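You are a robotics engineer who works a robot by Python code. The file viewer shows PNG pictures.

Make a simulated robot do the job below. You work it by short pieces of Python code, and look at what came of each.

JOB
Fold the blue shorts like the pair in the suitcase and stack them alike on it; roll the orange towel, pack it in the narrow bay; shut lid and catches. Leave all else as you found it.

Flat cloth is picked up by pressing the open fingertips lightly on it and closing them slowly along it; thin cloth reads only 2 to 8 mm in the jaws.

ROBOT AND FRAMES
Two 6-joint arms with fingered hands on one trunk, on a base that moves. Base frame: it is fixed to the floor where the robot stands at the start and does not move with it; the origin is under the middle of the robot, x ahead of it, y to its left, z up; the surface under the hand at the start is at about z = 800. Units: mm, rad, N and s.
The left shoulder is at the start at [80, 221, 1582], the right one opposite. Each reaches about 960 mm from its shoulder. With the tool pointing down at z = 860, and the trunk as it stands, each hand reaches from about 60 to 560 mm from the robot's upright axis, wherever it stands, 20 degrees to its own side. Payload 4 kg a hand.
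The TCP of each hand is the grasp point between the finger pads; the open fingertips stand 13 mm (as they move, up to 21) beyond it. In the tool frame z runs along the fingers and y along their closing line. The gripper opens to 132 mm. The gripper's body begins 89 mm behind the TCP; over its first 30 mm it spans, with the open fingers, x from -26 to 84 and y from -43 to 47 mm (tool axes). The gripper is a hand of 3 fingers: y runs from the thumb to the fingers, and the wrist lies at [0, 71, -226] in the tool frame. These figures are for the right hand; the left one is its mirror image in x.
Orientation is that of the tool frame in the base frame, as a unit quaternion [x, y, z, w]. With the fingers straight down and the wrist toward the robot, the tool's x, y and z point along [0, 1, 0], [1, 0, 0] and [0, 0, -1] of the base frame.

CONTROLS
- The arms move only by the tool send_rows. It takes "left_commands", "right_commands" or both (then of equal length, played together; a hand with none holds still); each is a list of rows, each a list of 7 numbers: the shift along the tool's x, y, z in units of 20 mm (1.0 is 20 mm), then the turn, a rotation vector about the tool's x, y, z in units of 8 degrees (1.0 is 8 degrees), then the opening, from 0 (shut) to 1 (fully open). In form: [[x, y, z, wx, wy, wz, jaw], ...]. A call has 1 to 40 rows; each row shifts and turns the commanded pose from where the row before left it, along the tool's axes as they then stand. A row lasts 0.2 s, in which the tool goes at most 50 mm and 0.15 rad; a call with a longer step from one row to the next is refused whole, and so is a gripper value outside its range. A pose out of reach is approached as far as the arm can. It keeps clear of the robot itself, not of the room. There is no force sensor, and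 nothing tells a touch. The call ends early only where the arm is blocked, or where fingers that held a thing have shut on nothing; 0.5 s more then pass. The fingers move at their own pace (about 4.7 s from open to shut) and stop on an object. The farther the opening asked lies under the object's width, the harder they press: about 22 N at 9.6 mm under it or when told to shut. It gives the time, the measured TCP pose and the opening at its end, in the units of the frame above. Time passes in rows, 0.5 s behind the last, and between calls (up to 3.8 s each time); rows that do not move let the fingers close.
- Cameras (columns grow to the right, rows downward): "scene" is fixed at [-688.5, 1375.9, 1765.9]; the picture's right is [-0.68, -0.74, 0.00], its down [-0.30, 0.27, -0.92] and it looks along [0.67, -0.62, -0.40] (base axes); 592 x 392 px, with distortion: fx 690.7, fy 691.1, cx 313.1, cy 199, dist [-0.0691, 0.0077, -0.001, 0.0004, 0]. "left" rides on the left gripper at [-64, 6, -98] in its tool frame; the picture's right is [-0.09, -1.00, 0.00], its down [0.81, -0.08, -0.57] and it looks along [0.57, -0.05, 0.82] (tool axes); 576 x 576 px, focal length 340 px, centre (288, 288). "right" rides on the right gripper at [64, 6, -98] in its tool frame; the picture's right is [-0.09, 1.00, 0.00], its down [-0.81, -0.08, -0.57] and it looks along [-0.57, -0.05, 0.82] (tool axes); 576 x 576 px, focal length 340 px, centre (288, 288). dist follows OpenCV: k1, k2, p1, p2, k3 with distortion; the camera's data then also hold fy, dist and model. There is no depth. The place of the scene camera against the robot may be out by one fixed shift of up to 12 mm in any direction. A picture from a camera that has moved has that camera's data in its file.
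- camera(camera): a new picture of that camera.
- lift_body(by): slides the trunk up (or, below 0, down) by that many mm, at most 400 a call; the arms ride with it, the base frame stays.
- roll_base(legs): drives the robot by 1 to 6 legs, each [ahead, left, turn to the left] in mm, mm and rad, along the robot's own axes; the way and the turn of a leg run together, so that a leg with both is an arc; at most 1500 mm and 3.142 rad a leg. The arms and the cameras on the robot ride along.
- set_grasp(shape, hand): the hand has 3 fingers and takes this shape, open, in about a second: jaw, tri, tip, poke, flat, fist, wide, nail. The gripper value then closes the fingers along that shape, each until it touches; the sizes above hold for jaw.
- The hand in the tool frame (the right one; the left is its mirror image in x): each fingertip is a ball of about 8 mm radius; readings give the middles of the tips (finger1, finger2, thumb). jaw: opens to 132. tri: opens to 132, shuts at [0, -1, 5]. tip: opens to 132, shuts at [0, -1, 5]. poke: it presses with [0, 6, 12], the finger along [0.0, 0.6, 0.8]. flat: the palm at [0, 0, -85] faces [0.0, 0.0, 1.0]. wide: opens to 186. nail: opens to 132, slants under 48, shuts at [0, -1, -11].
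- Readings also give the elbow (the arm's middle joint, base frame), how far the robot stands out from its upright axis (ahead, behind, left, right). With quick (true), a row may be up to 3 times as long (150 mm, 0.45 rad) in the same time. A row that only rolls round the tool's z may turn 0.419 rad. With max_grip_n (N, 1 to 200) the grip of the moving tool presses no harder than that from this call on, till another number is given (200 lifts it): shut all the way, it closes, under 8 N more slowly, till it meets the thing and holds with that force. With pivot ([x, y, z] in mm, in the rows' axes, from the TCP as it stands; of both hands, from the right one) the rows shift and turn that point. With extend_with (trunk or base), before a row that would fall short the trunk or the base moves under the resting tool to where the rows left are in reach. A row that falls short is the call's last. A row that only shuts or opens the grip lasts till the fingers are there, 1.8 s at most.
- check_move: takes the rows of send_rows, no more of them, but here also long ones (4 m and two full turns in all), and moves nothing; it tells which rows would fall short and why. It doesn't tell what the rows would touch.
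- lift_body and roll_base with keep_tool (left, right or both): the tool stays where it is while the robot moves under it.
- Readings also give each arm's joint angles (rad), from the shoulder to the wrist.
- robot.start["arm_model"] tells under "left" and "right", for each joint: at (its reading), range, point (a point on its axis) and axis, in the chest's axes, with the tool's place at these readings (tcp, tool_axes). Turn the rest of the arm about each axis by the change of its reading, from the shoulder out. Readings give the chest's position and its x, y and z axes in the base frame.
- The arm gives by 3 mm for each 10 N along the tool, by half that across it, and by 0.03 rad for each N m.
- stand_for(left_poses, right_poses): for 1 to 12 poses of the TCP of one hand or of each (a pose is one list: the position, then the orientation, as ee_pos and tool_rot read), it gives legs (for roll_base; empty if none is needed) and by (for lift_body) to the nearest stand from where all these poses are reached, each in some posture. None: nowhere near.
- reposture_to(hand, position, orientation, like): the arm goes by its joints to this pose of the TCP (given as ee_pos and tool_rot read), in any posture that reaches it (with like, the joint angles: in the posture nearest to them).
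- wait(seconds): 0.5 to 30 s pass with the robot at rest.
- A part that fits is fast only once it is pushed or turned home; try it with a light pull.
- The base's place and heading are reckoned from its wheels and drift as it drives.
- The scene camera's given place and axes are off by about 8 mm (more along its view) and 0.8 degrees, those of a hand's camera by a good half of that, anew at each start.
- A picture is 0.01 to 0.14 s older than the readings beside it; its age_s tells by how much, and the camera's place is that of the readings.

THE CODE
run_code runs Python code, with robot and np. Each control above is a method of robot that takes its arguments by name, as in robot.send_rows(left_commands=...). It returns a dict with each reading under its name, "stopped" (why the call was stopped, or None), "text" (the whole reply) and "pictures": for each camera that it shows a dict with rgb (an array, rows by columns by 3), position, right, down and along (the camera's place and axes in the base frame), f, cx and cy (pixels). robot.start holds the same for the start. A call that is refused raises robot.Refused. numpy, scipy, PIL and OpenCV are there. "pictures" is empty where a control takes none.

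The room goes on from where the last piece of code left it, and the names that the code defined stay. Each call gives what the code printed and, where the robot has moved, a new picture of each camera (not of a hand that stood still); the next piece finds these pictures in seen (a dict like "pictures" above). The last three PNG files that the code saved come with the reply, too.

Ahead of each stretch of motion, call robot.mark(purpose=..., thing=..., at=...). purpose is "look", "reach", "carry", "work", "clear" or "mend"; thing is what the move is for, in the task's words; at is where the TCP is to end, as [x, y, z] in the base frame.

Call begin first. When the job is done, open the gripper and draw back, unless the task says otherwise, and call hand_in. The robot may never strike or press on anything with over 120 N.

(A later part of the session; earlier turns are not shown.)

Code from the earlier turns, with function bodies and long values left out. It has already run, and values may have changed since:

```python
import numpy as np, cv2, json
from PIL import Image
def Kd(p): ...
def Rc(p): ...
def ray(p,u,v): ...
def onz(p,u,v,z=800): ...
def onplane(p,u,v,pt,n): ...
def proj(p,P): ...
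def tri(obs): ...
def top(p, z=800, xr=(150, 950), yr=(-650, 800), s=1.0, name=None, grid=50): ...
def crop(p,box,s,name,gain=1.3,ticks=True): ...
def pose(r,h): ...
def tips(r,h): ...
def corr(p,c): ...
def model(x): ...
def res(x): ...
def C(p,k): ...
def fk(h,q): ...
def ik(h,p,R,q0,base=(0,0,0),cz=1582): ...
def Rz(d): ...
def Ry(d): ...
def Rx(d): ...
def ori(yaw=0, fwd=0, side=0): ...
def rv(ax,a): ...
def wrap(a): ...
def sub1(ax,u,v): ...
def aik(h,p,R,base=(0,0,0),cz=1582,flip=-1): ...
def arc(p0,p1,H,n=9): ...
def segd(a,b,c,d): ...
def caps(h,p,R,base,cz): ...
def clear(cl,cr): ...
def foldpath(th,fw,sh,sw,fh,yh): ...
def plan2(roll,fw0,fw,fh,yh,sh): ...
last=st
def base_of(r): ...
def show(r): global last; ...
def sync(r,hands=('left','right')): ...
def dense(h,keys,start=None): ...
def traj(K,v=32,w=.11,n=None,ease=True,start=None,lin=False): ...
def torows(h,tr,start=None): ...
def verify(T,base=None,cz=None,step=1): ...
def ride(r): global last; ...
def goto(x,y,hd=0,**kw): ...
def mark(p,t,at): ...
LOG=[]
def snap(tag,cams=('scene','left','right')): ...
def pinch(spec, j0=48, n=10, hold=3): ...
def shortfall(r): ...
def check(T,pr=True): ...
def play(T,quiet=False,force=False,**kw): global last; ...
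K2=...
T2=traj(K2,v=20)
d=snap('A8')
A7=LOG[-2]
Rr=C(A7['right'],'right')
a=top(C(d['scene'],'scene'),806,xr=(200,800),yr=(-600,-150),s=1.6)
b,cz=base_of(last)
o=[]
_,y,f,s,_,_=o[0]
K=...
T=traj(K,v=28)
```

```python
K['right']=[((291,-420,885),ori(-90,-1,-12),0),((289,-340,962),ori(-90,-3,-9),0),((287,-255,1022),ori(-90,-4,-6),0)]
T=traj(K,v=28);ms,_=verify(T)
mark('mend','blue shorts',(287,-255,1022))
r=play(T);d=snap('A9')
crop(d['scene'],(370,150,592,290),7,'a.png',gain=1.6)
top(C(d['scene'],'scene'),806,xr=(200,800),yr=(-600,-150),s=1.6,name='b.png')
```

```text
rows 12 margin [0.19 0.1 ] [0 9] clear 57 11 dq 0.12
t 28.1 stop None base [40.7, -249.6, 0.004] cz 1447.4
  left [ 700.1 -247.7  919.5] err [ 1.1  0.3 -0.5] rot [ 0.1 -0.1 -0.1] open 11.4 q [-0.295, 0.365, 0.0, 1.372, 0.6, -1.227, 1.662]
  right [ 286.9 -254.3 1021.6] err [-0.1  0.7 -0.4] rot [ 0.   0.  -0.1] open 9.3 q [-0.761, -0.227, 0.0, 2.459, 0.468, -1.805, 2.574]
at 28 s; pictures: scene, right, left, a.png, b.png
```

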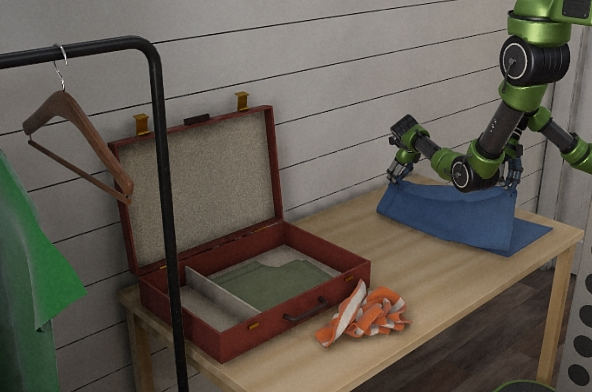

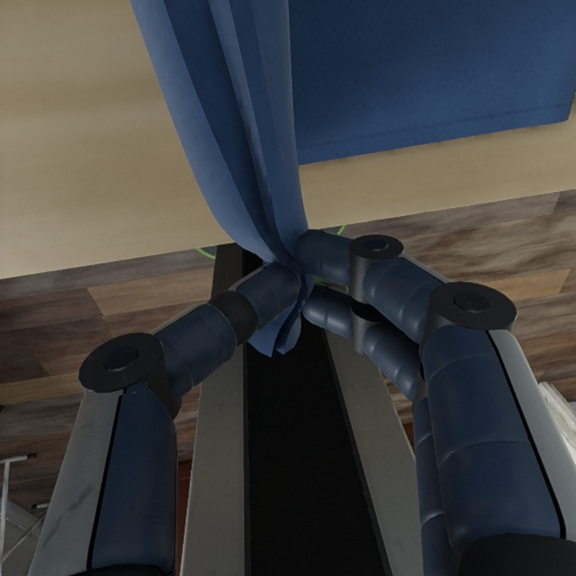

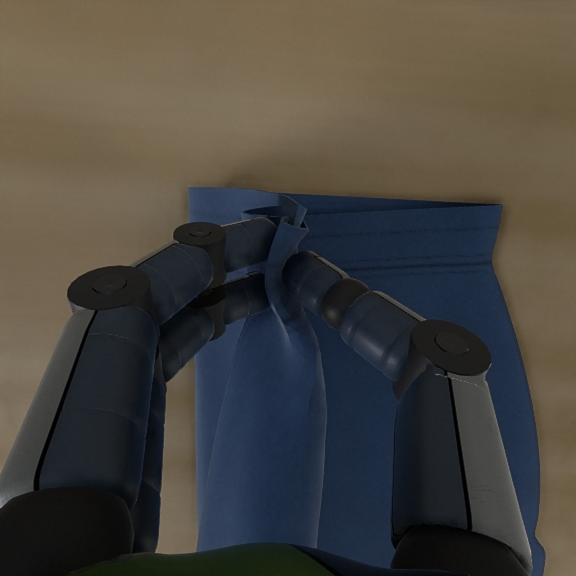

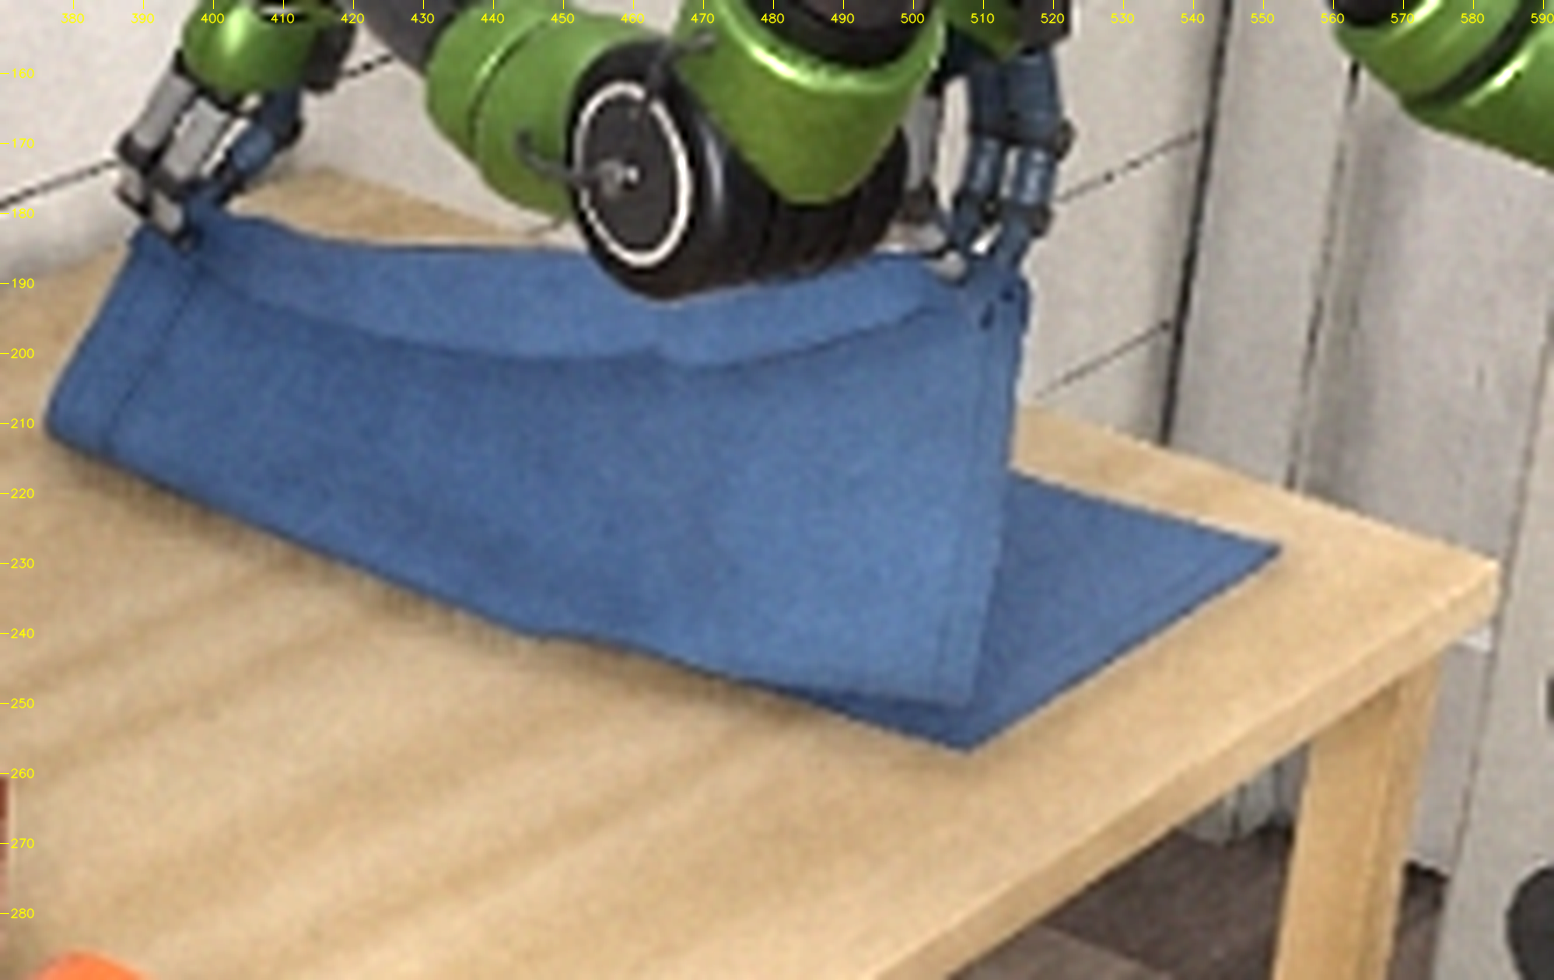

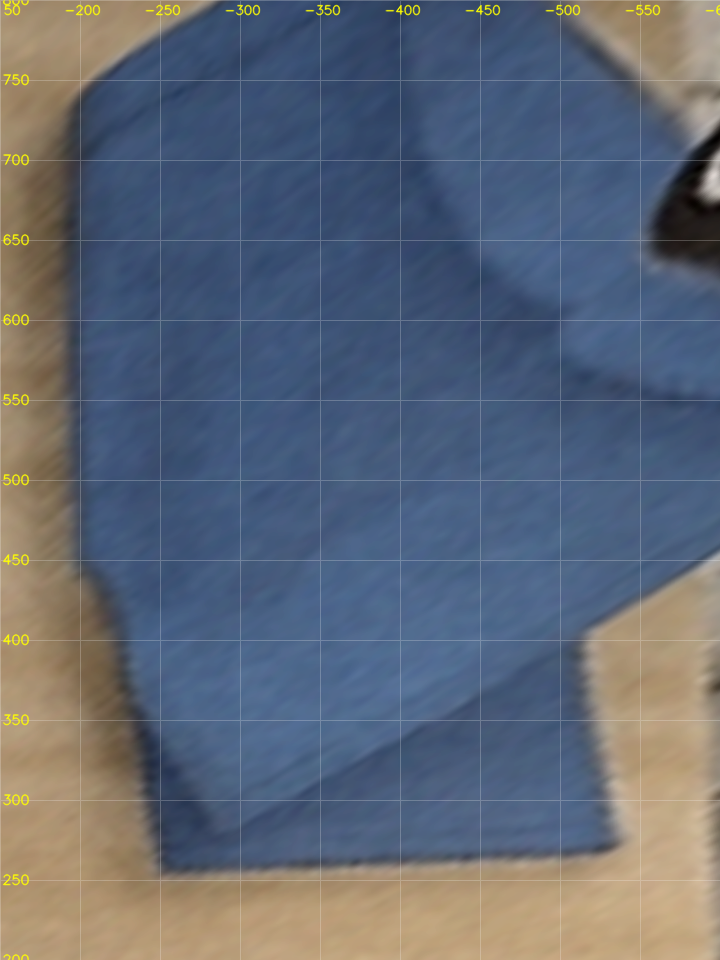

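```python
K2={'left':[((700,-262,905),ori(90,22,2),0),((701,-292,878),ori(90,22,6),0),((702,-317,852),ori(90,22,10),0),((703,-333,829),ori(90,20,14),0)],
   'right':[((288,-272,998),ori(-90,-3,-5),0),((290,-328,945),ori(-90,-2,-4),0),((292,-390,885),ori(-90,0,-4),0),((293,-438,830),ori(-90,0,-4),0)]}
T2=traj(K2,v=22);verify(T2)
mark('work','blue shorts',(293,-438,830))
r=play(T2);d=snap('A10')
crop(d['scene'],(370,150,592,290),7,'a.png',gain=1.6)
top(C(d['scene'],'scene'),810,xr=(200,800),yr=(-600,-150),s=1.6,name='b.png')
```

```text
rows 14 margin [0.15 0.11] [13  0] clear 59 0 dq 0.1
t 32.0 stop None base [40.7, -249.6, 0.004] cz 1447.5
  left [ 704.8 -333.7  828.2] err [ 1.8 -0.7 -0.8] rot [ 0.1 -0.  -0.6] open 11.1 q [-0.518, 0.649, 0.0, 0.675, 0.351, -0.873, 1.751]
  right [ 293.3 -437.9  830.6] err [0.3 0.1 0.6] rot [-0.  -0.1 -0.3] open 9.3 q [0.129, -0.571, 0.0, 2.105, 0.623, -1.609, 1.447]
at 32 s; pictures: scene, right, left, a.png, b.png
```

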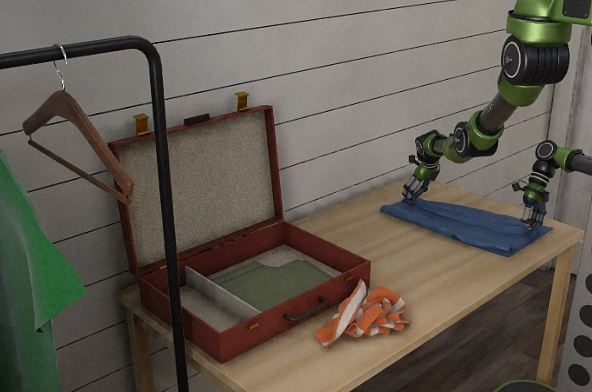

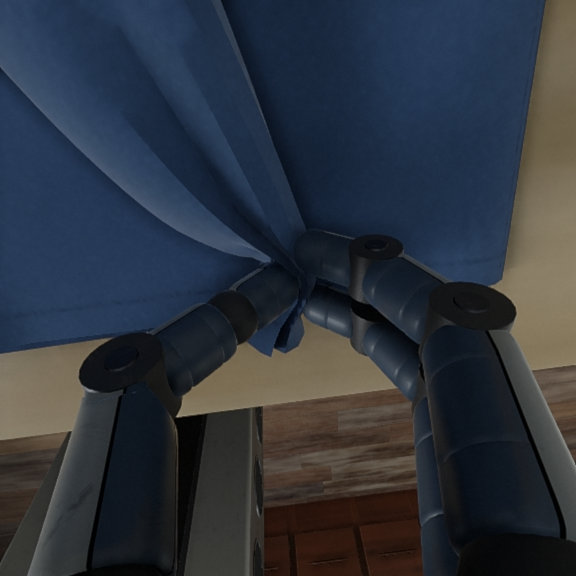

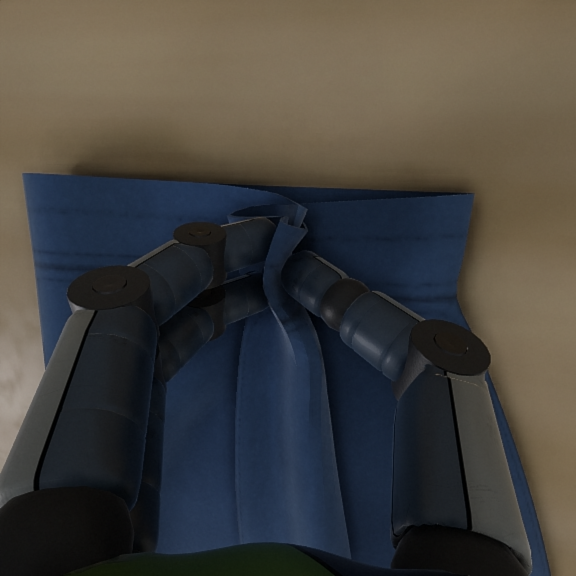

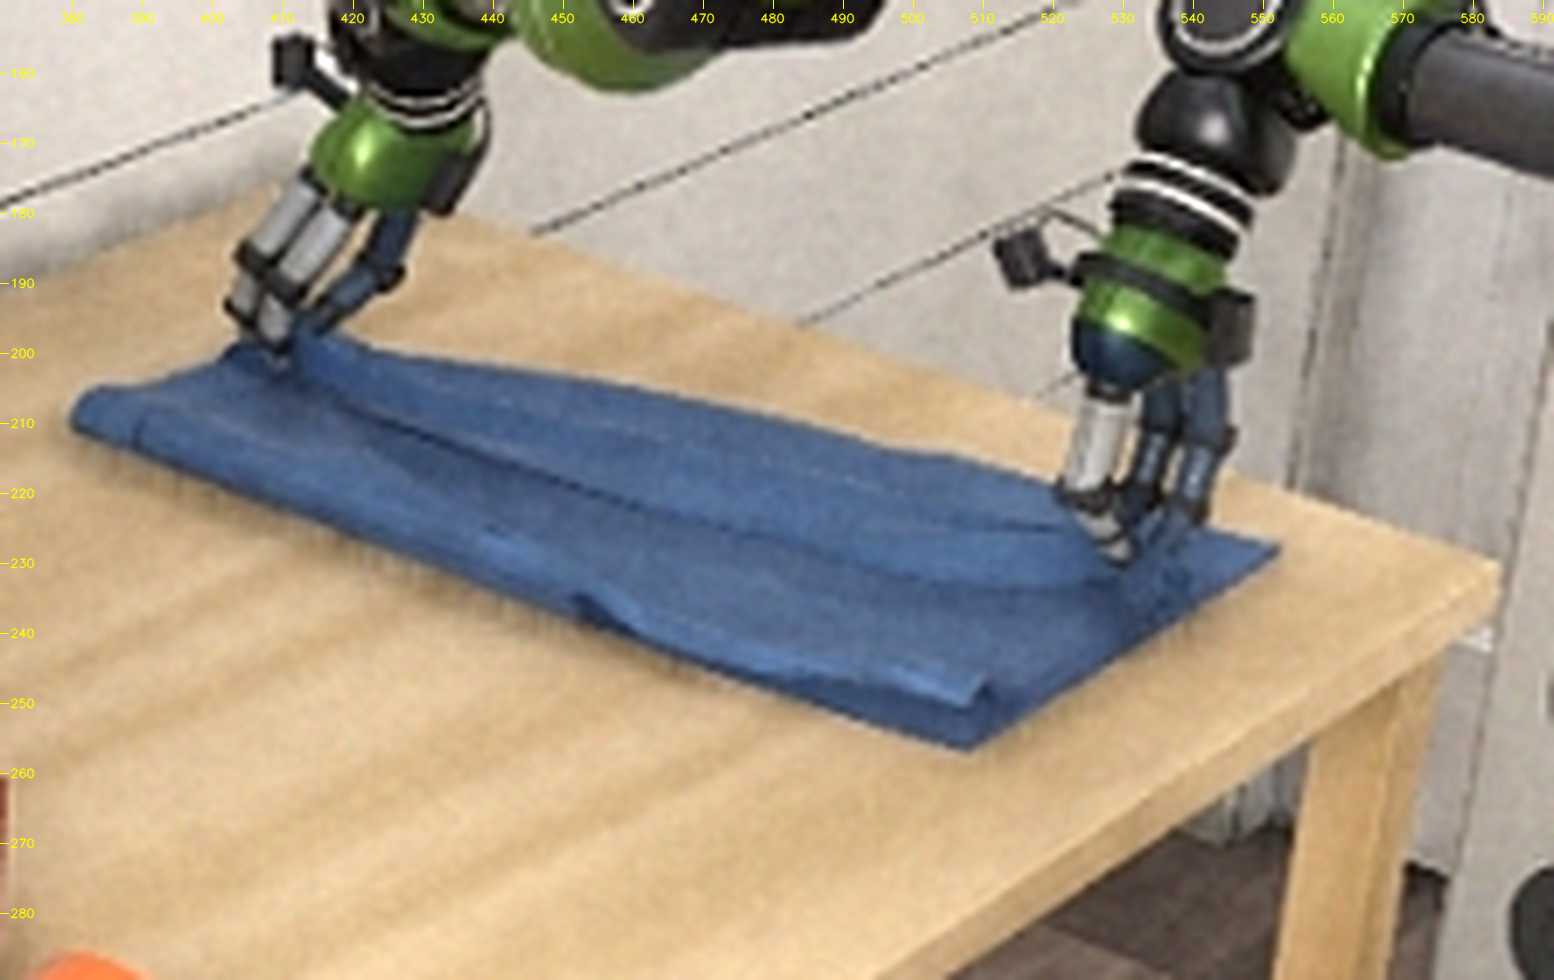

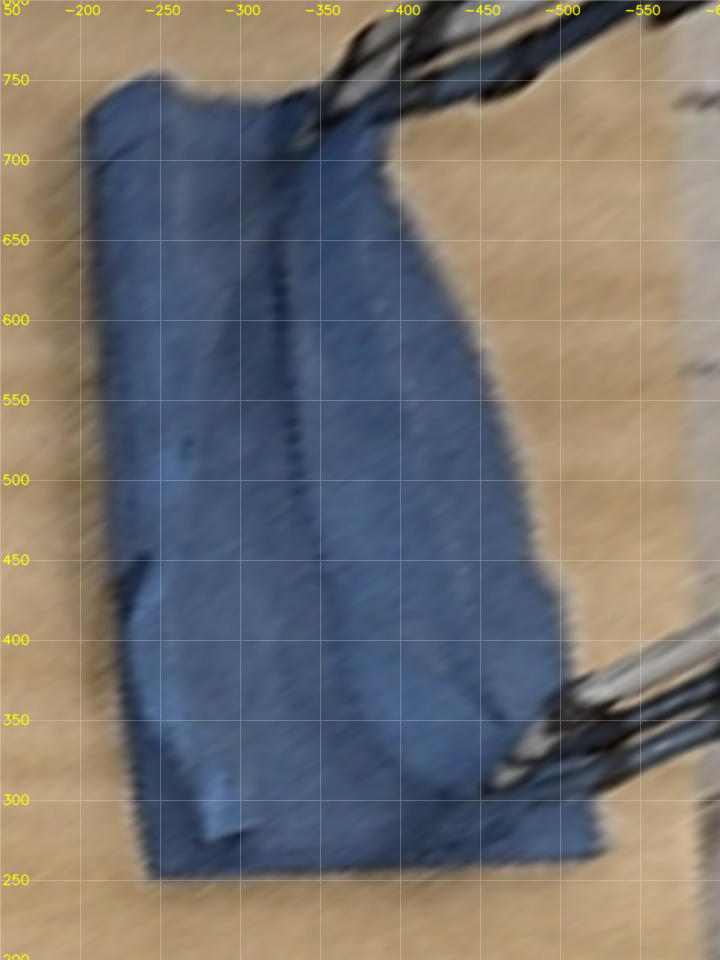

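```python
T2=traj({'right':[((293,-453,830),ori(-90,0,-9),0)]},v=6)
r=play(T2);d=snap('A11')
def avg(c,n=6):
    ps=[robot.camera(camera=c)['pictures'][c] for i in range(n)]
    p=dict(ps[-1]);p['rgb']=np.mean([q['rgb'] for q in ps],0).astype(np.uint8);return p
ims=[crop(x['scene'],(430,210,560,265),11,None,gain=1.6) for x in(LOG[-4],LOG[-2],d)]
Image.fromarray(np.vstack(ims)).save('a.png')
```

```text
t 33.5 stop None base [40.7, -249.6, 0.004] cz 1447.5
  left [ 704.5 -334.   828.3] err [ 1.5 -1.  -0.7] rot [-0.  -0.  -0.5] open 11.1 q [-0.518, 0.649, 0.0, 0.677, 0.353, -0.873, 1.751]
  right [ 293.6 -453.1  830.4] err [ 0.6 -0.1  0.4] rot [ 0.1 -0.2 -0.2] open 9.3 q [0.099, -0.574, 0.0, 2.119, 0.539, -1.59, 1.471]
at 33 s; pictures: scene, right, a.png
```

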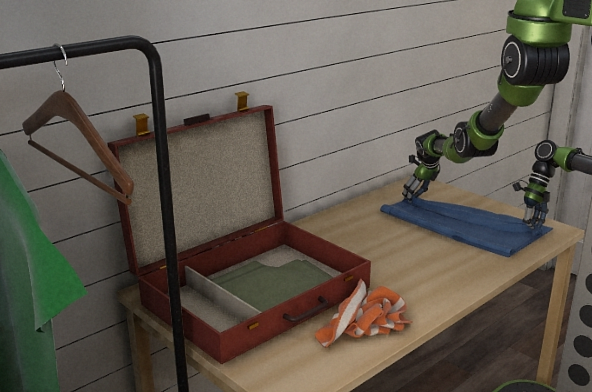

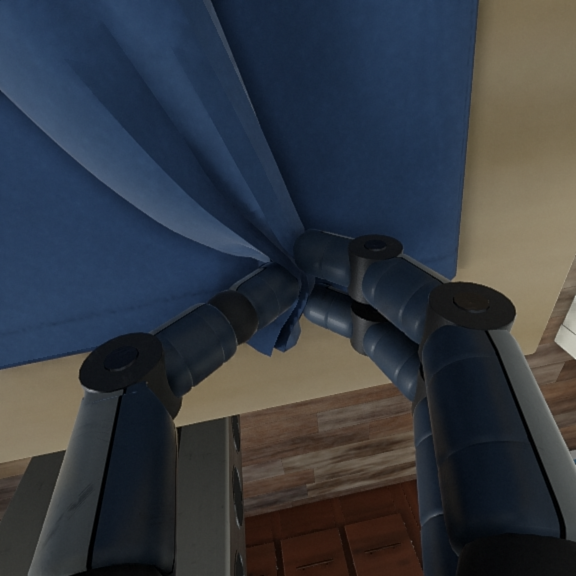

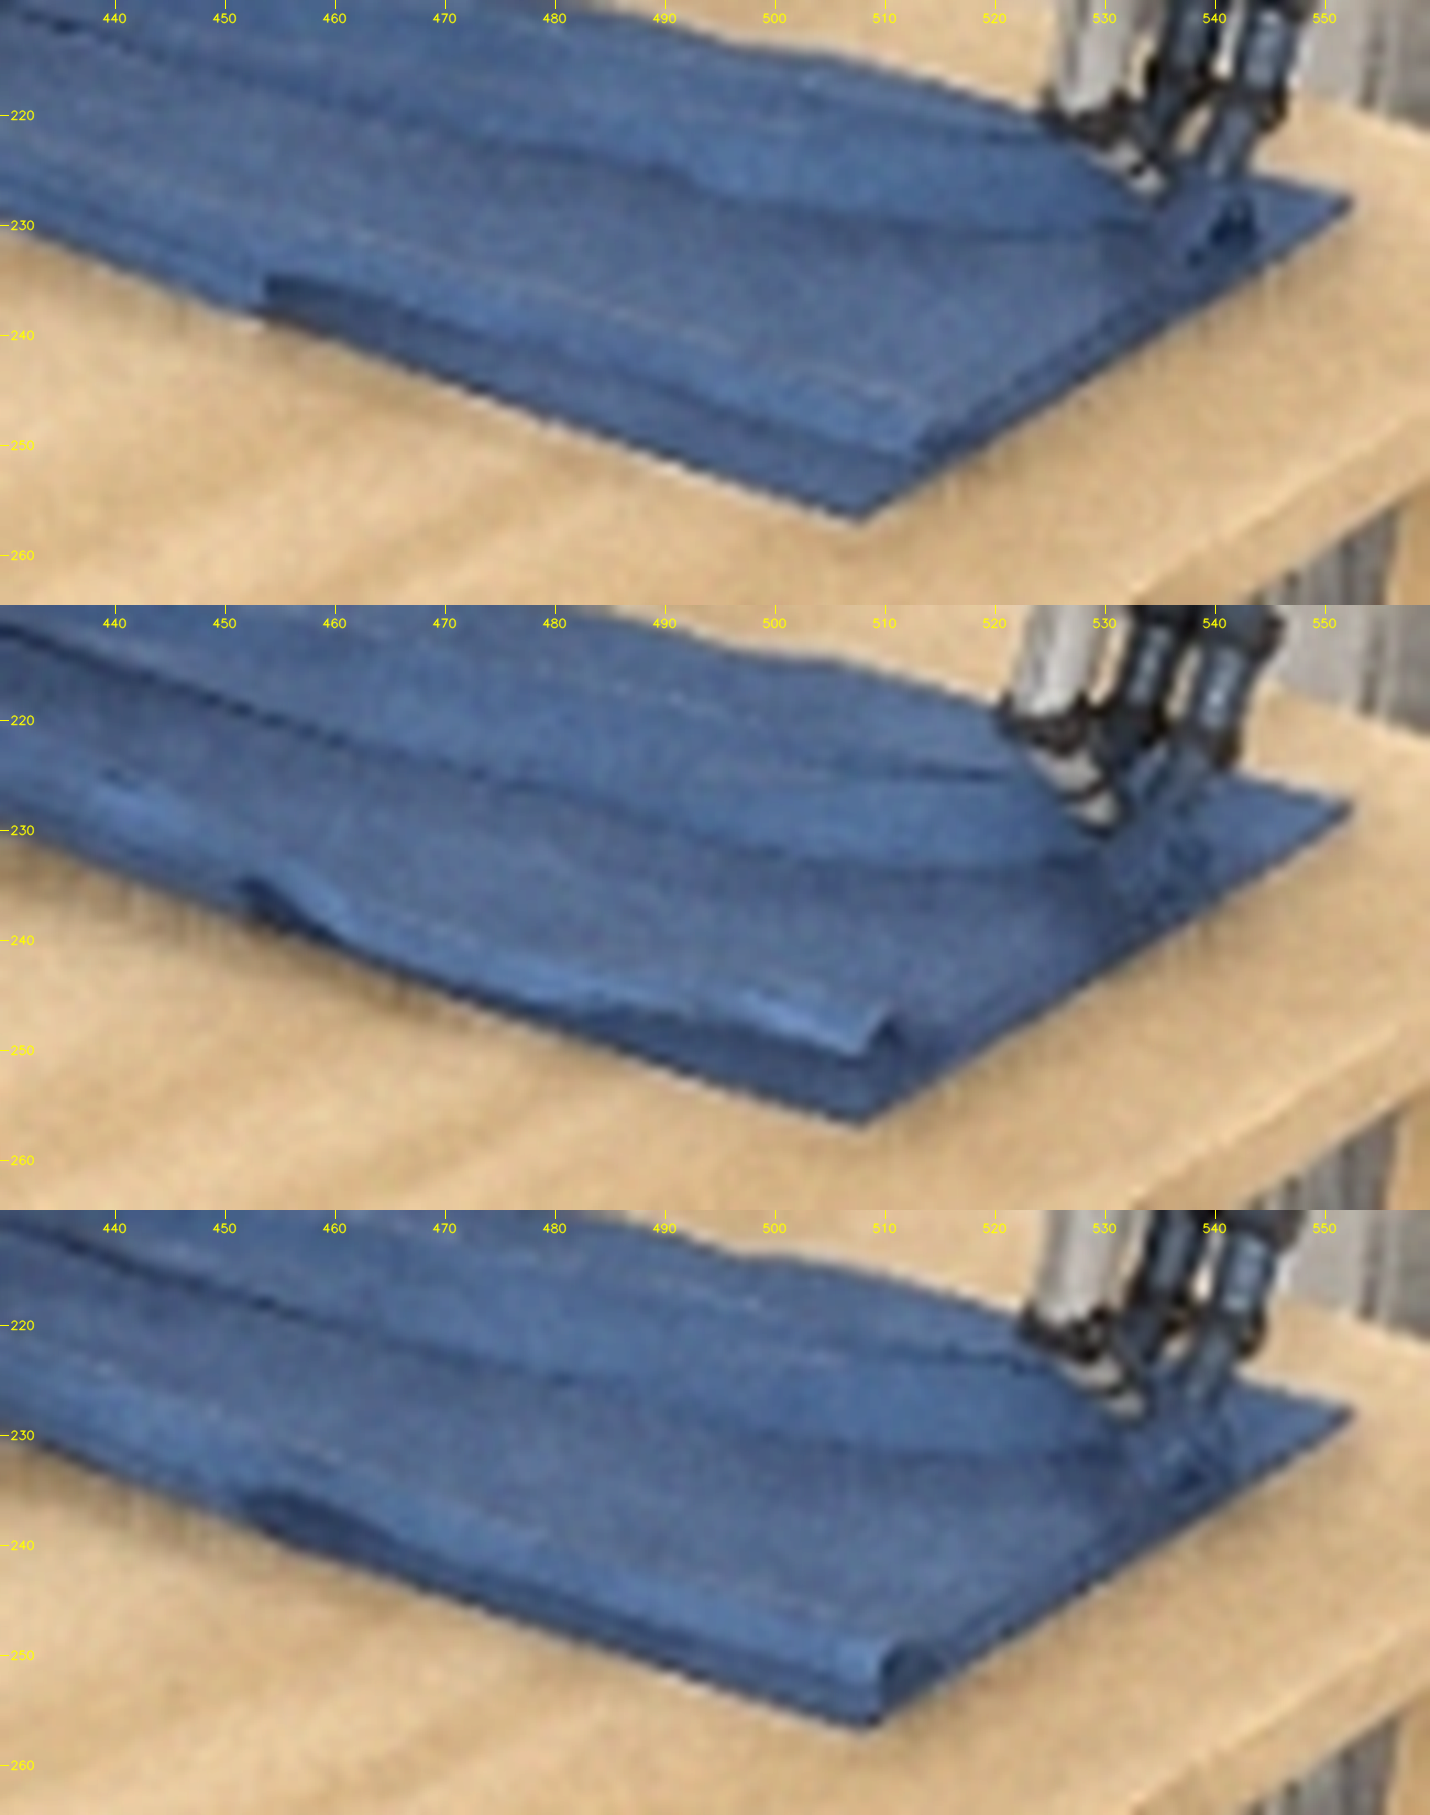

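```python
K={'left':[((703,-340,831),ori(90,20,5),26),((703,-375,832),ori(90,20,-8),28),((703,-418,838),ori(90,22,-20),28)],
   'right':[((293,-461,831),ori(-90,0,-12),26),((293,-503,831),ori(-90,0,-22),28),((293,-556,837),ori(-90,0,-34),28)]}
T=traj(K,v=11,w=.05);ms,_=verify(T)
mark('clear','blue shorts',(293,-556,837))
r=play(T);d=snap('A12')
crop(d['scene'],(370,150,592,290),7,'a.png',gain=1.6)
```

```text
rows 15 margin [0.1 0.4] [14  0] clear 215 0 dq 0.08
t 37.4 stop None base [40.7, -249.6, 0.004] cz 1447.5
  left [ 704.4 -418.7  836.7] err [ 1.4 -0.7 -1.3] rot [ 0.  -0.2 -0.4] open 27.9 q [-0.468, 0.621, 0.0, 0.593, 1.269, -0.723, 1.138]
  right [ 292.  -556.5  837.6] err [-1.  -0.5  0.6] rot [-0.1 -0.3 -0.2] open 28.2 q [0.103, -0.578, 0.0, 2.119, 0.101, -1.546, 1.468]
at 37 s; pictures: scene, right, left, a.png
```

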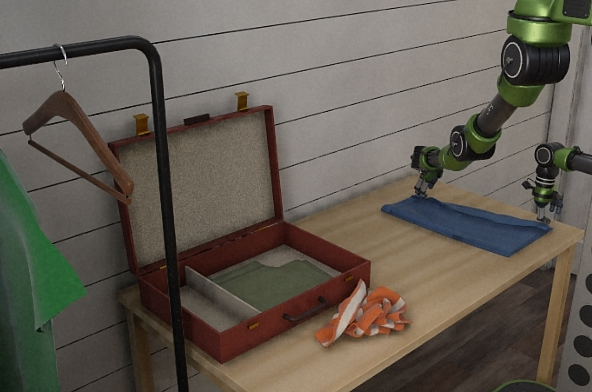

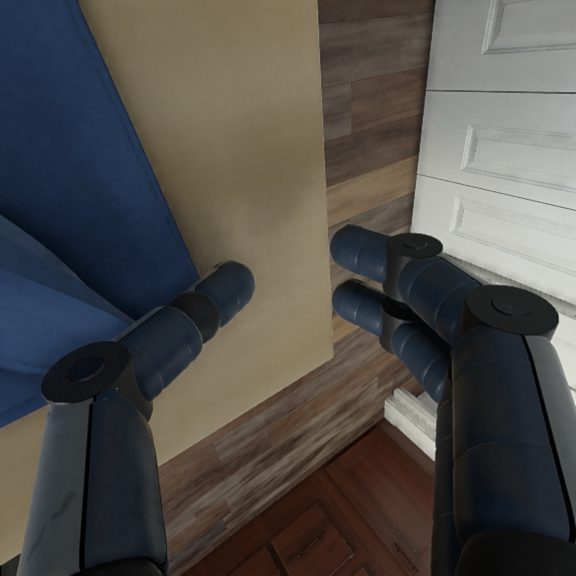

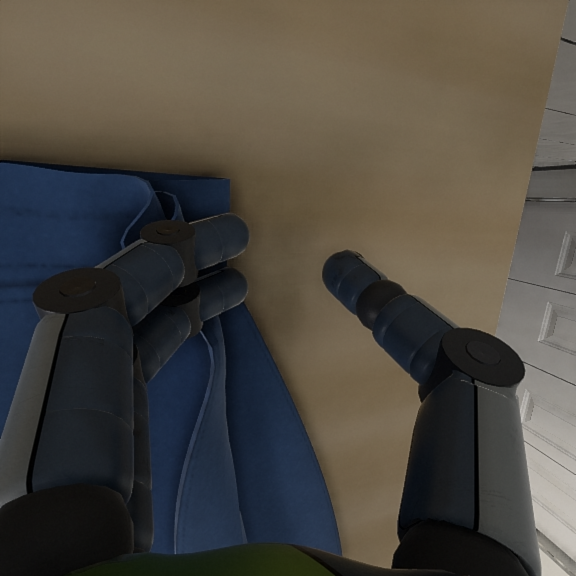

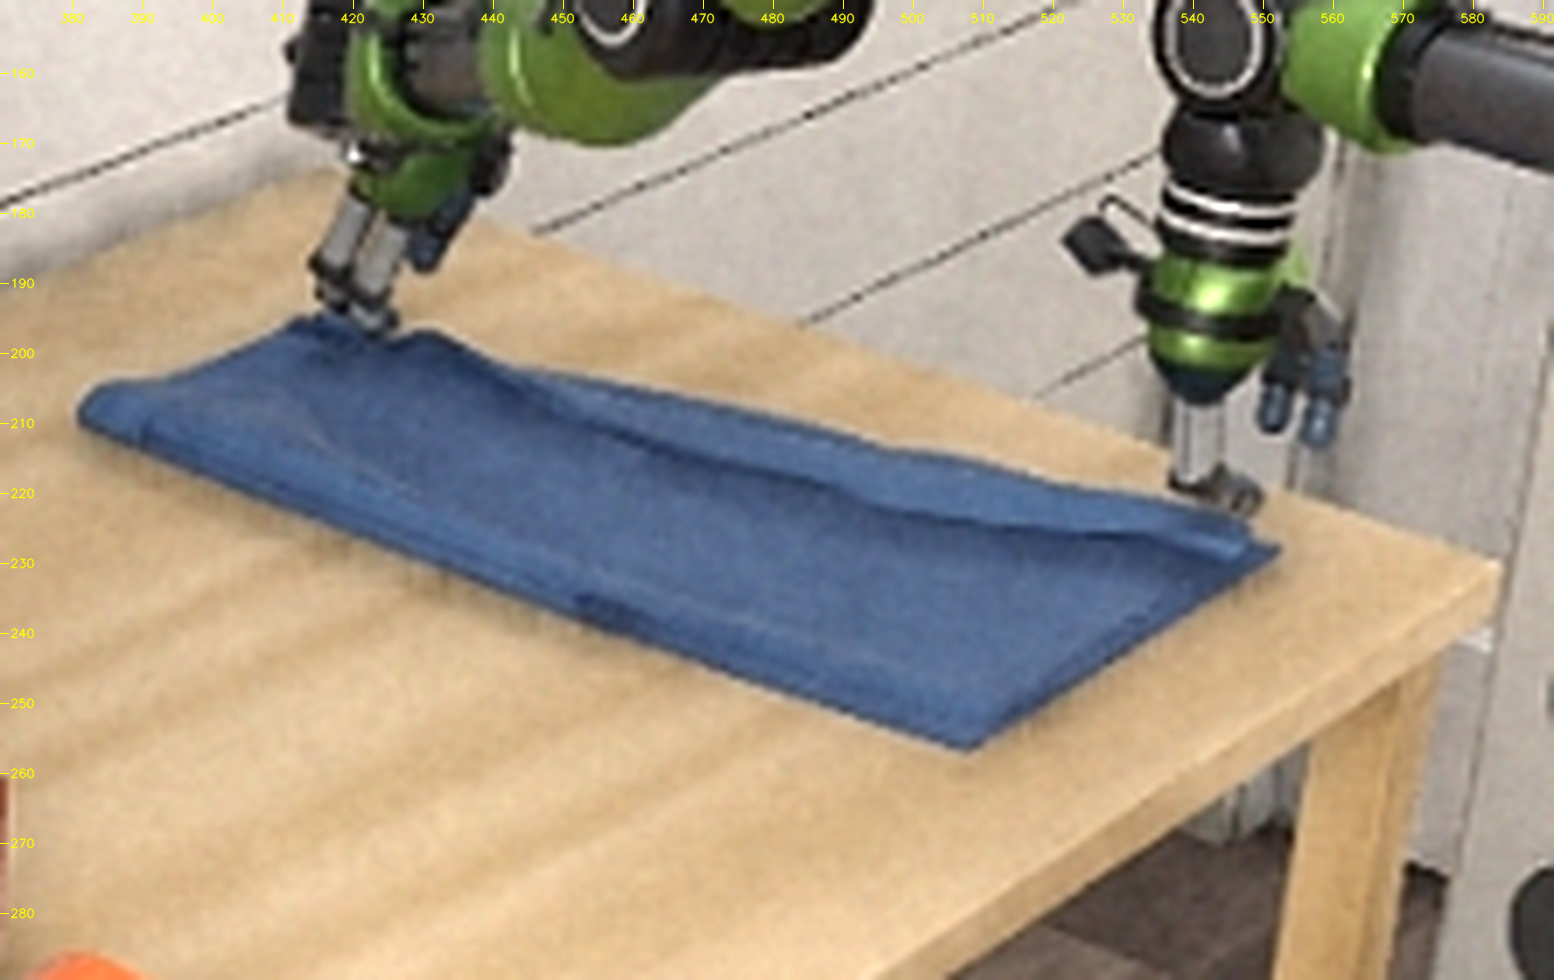

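```python
crop(d['left'],(60,140,400,576),3,'a.png',gain=2.4)
crop(d['right'],(0,0,300,440),3,'b.png',gain=2.2)
S=C(d['scene'],'scene');Lc=C(d['left'],'left')
def curve_tri(pa,ptsa,pb,ptsb):
    # for each point of picture a find the height at which it falls on the polyline of picture b
    pb_=np.array(ptsb,float);dense_=np.concatenate([np.linspace(pb_[i],pb_[i+1],40) for i in range(len(pb_)-1)])
    for uv in ptsa:
        zs=np.arange(795,930,.5);Ps=np.array([onz(pa,*uv,z) for z in zs]);q=proj(pb,Ps)
        dd=np.linalg.norm(q[:,None]-dense_[None],axis=2).min(1);i=dd.argmin();print(uv,Ps[i],round(dd[i],1))
curve_tri(Lc,[(211,350),(207,385),(192,430),(180,480),(175,540)],S,[(425,197),(431,197),(440,203),(450,208.5),(465,214),(490,220),(495,222),(515,225.5),(535,226.5),(546,230)])
```

```text
(211, 350) [ 673.06 -392.1   825.  ] 0.1
(207, 385) [ 660.67 -390.16  829.5 ] 0.0
(192, 430) [ 641.49 -384.89  829.  ] 0.0
(180, 480) [ 616.92 -380.74  826.5 ] 0.1
(175, 540) [ 580.78 -379.24  821.5 ] 0.1
at 37 s; pictures: a.png, b.png
```

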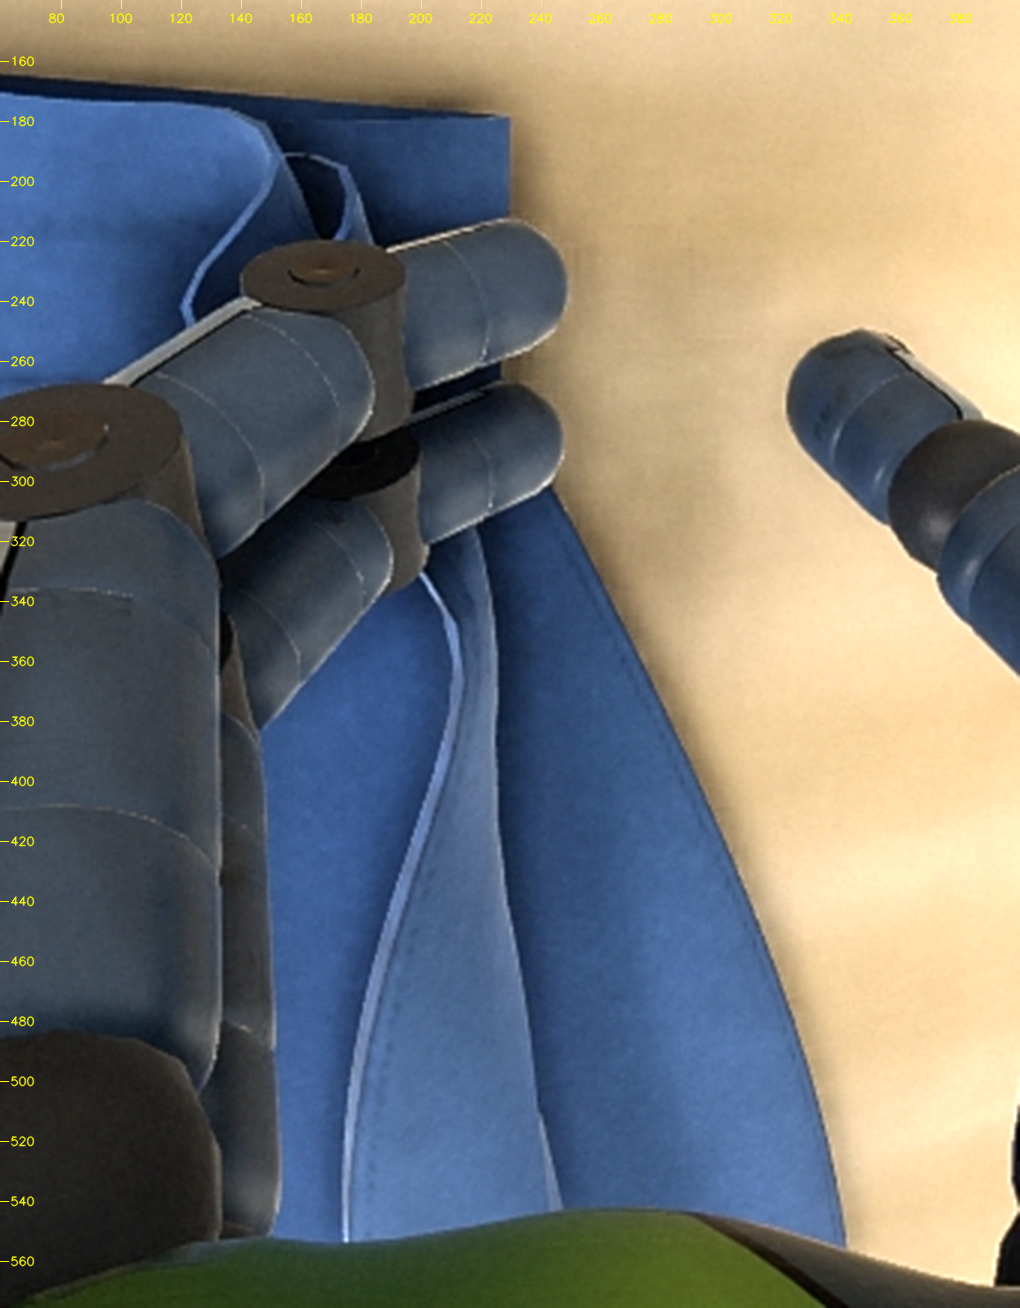

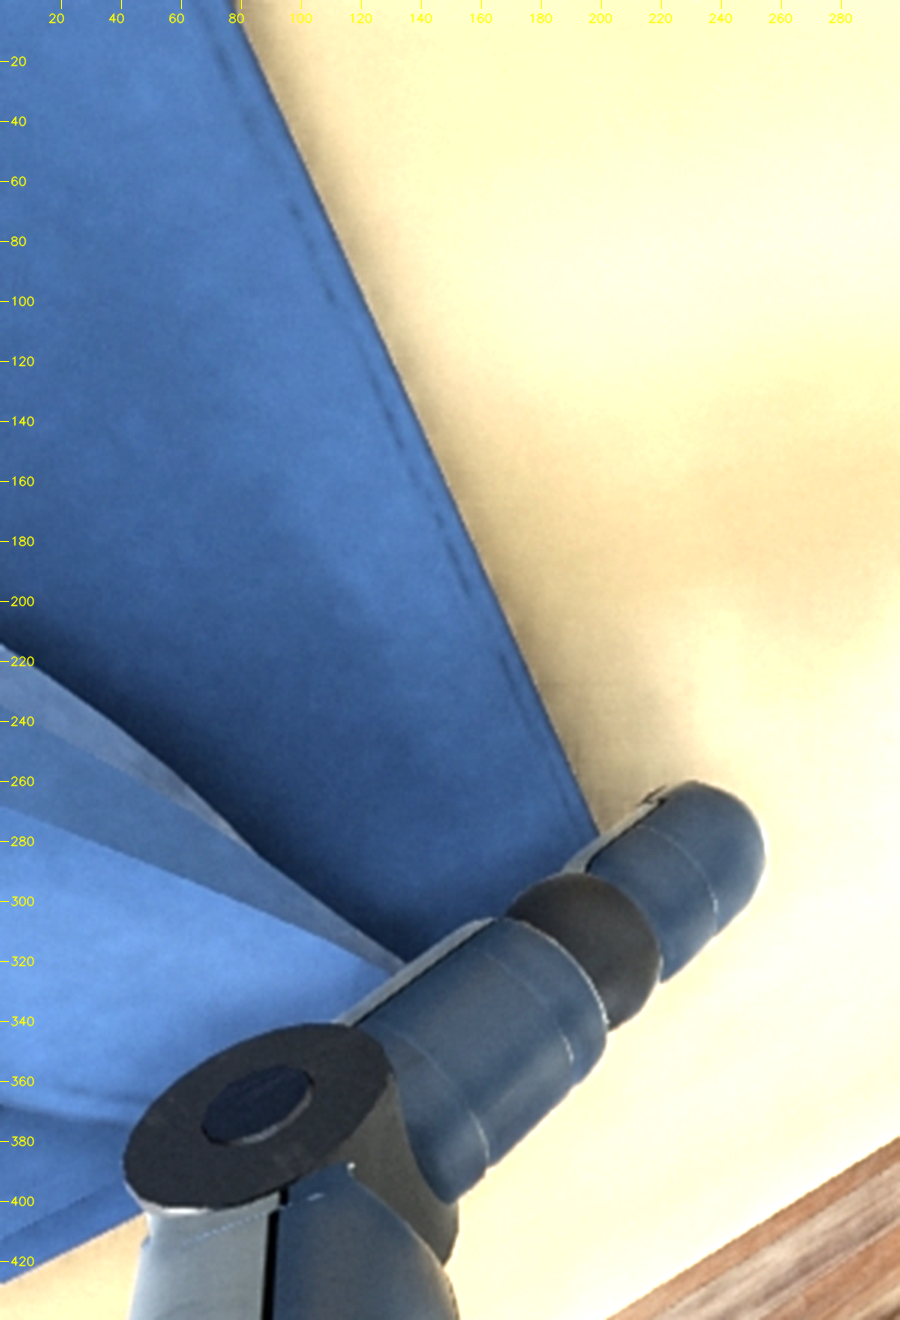

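```python
def bytip(tip,R,j,side):
    # side +1: the fingers' tips, -1: the thumb's tip, at the ball's middle
    return (np.array(tip,float)-R@np.array([0,side*(j/2+8.3),4.5]),R,j)
K={'left':[((690,-418,872),ori(90,22,-18),42),
           bytip((605,-345,868),ori(90,16,-14),78,1),
           bytip((592,-340,822),ori(90,14,-14),92,1),
           bytip((592,-400,822),ori(90,15,-18),92,1),
           bytip((592,-462,831),ori(90,18,-22),92,1)],
   'right':[((305,-550,875),ori(-90,0,-30),42),
           bytip((380,-410,868),ori(-90,0,-16),78,-1),
           bytip((392,-378,819),ori(-90,0,-14),92,-1),
           bytip((392,-455,819),ori(-90,0,-18),92,-1),
           bytip((392,-528,828),ori(-90,0,-22),92,-1)]}
T=traj(K,v=15,w=.07);ms,_=verify(T);print(ms.T,check(T))
```

```text
rows 26 margin [0.15 0.19] [ 0 25] clear 46 15 dq 0.12
[[0.15 0.26 0.37 0.43 0.51 0.61 0.72 0.83 0.92 1.01 1.03 1.02 1.03 0.93 0.86 0.84 0.81 0.77 0.72 0.66 0.62 0.59 0.56 0.52 0.49 0.48]
 [0.42 0.36 0.31 0.28 0.26 0.24 0.23 0.23 0.23 0.23 0.23 0.24 0.29 0.35 0.38 0.39 0.37 0.35 0.32 0.29 0.28 0.26 0.24 0.22 0.2  0.19]] True
at 37 s; pictures: scene
```

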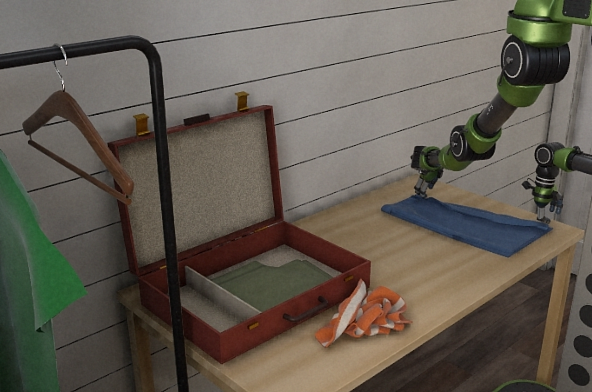

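```python
mark('mend','blue shorts',K['right'][2][0])
T=traj({h:k[:3] for h,k in K.items()},v=16,w=.07);r=play(T);d=snap('A13')
crop(d['scene'],(370,150,592,290),7,'a.png',gain=1.6)
```

```text
t 41.2 stop None base [40.7, -249.6, 0.004] cz 1447.5
  left [ 592.1 -391.   838.6] err [ 1.2  0.6 -0.8] rot [ 0.1 -0.3 -0.3] open 92.4 q [-0.527, 0.279, 0.0, 1.22, 0.853, -0.922, 1.696]
  right [ 392.1 -430.5  837.7] err [ 0.1 -0.9  1.2] rot [-0.3 -0.3 -0.2] open 92.1 q [-0.103, -0.304, 0.0, 1.974, 0.445, -1.609, 1.709]
at 41 s; pictures: scene, right, left, a.png
```

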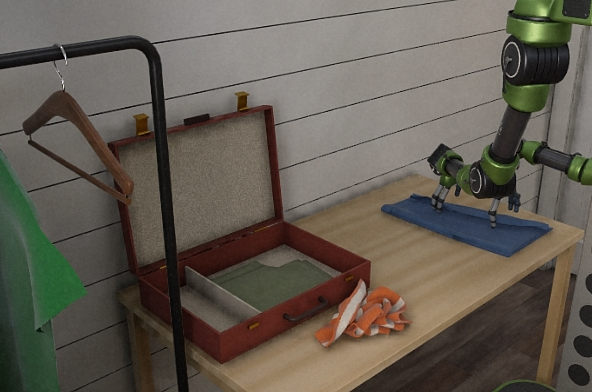

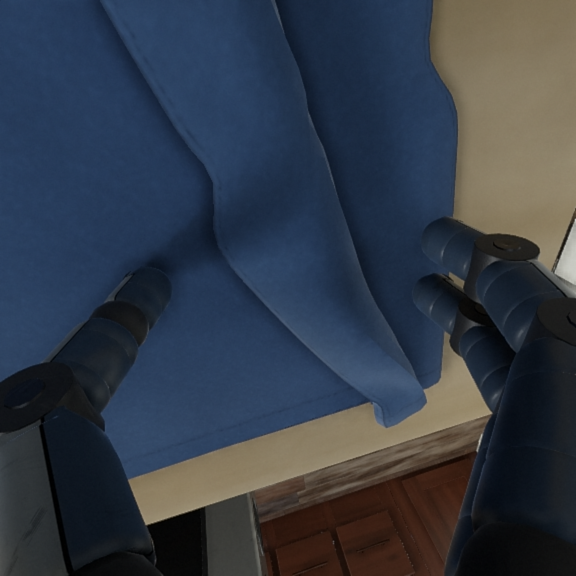

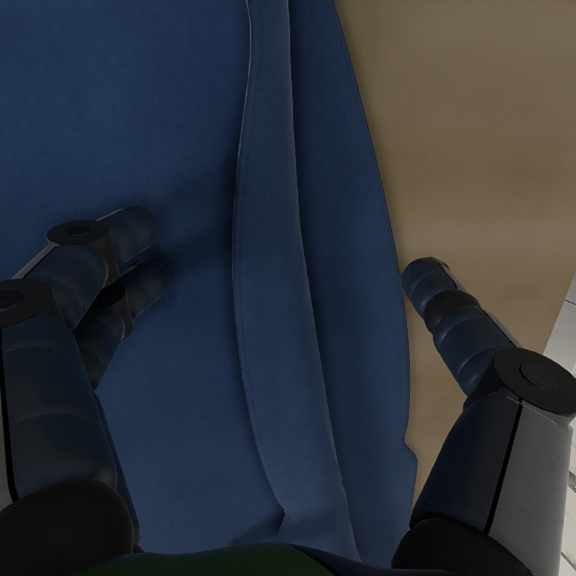

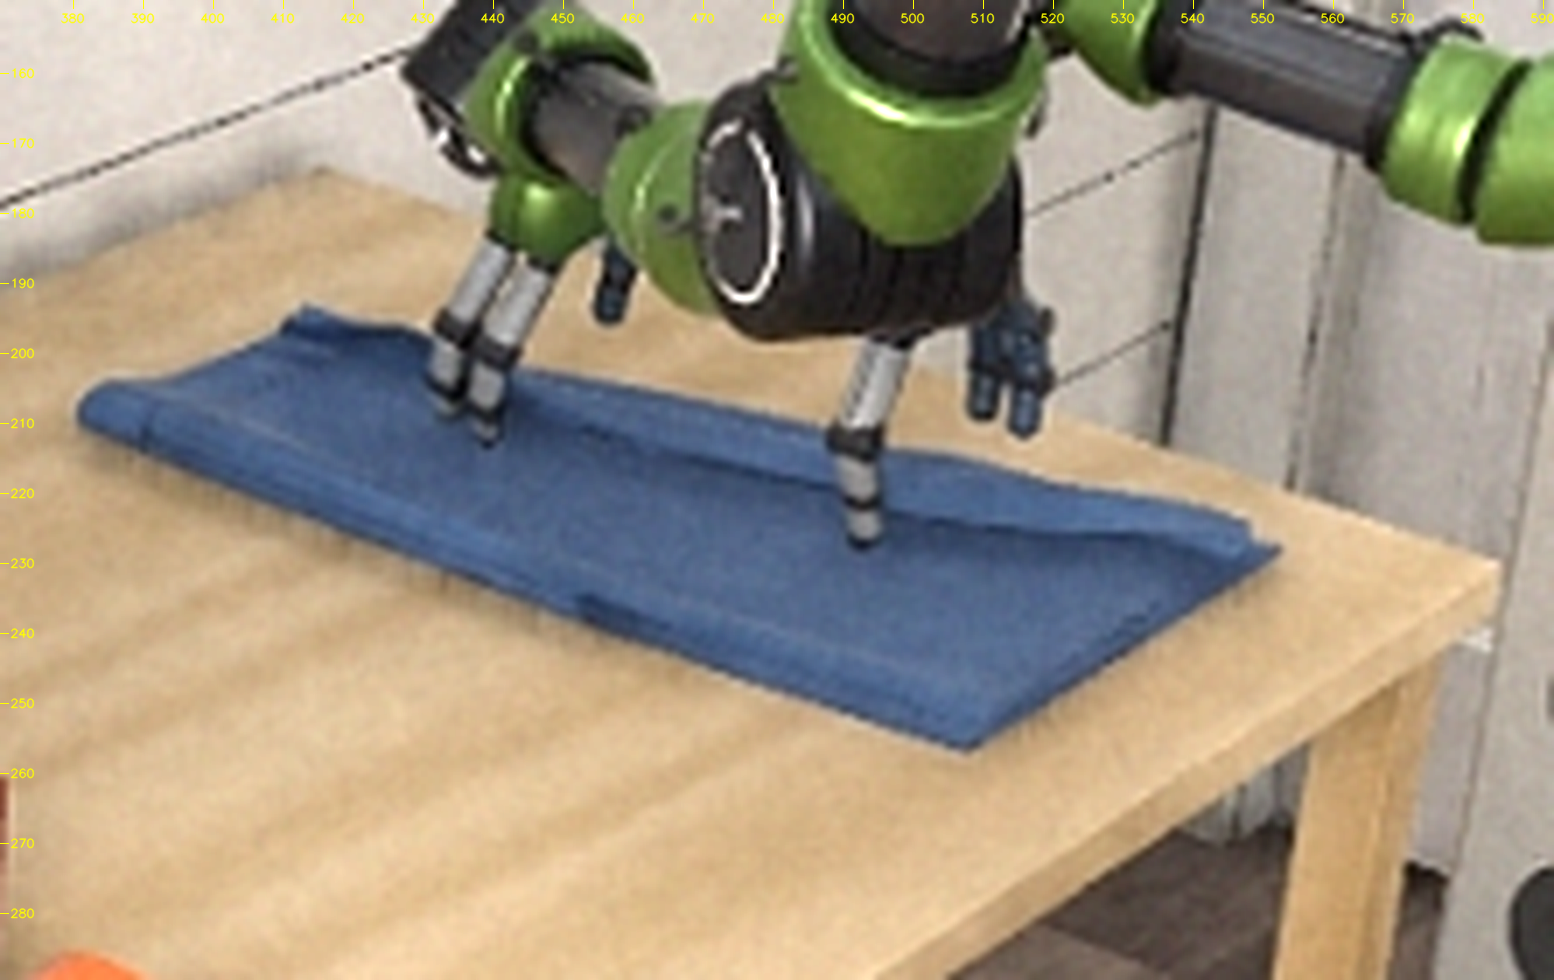

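```python
mark('mend','blue shorts',K['right'][4][0])
T=traj({h:k[3:] for h,k in K.items()},v=13,w=.07);r=play(T);d=snap('A14')
crop(d['scene'],(370,150,592,290),7,'a.png',gain=1.6)
```

```text
t 44.5 stop None base [40.7, -249.6, 0.004] cz 1447.5
  left [ 591.1 -510.7  853.9] err [ 0.5  0.  -1.4] rot [ 0.3 -0.1 -0.3] open 91.5 q [-0.702, 0.426, 0.0, 0.979, 1.028, -0.642, 1.593]
  right [ 391.  -577.7  853.2] err [-1.  -1.   0.7] rot [-0.1 -0.1 -0.1] open 92.4 q [0.318, -0.271, 0.0, 1.991, 0.307, -1.806, 1.314]
at 44 s; pictures: scene, right, left, a.png
```

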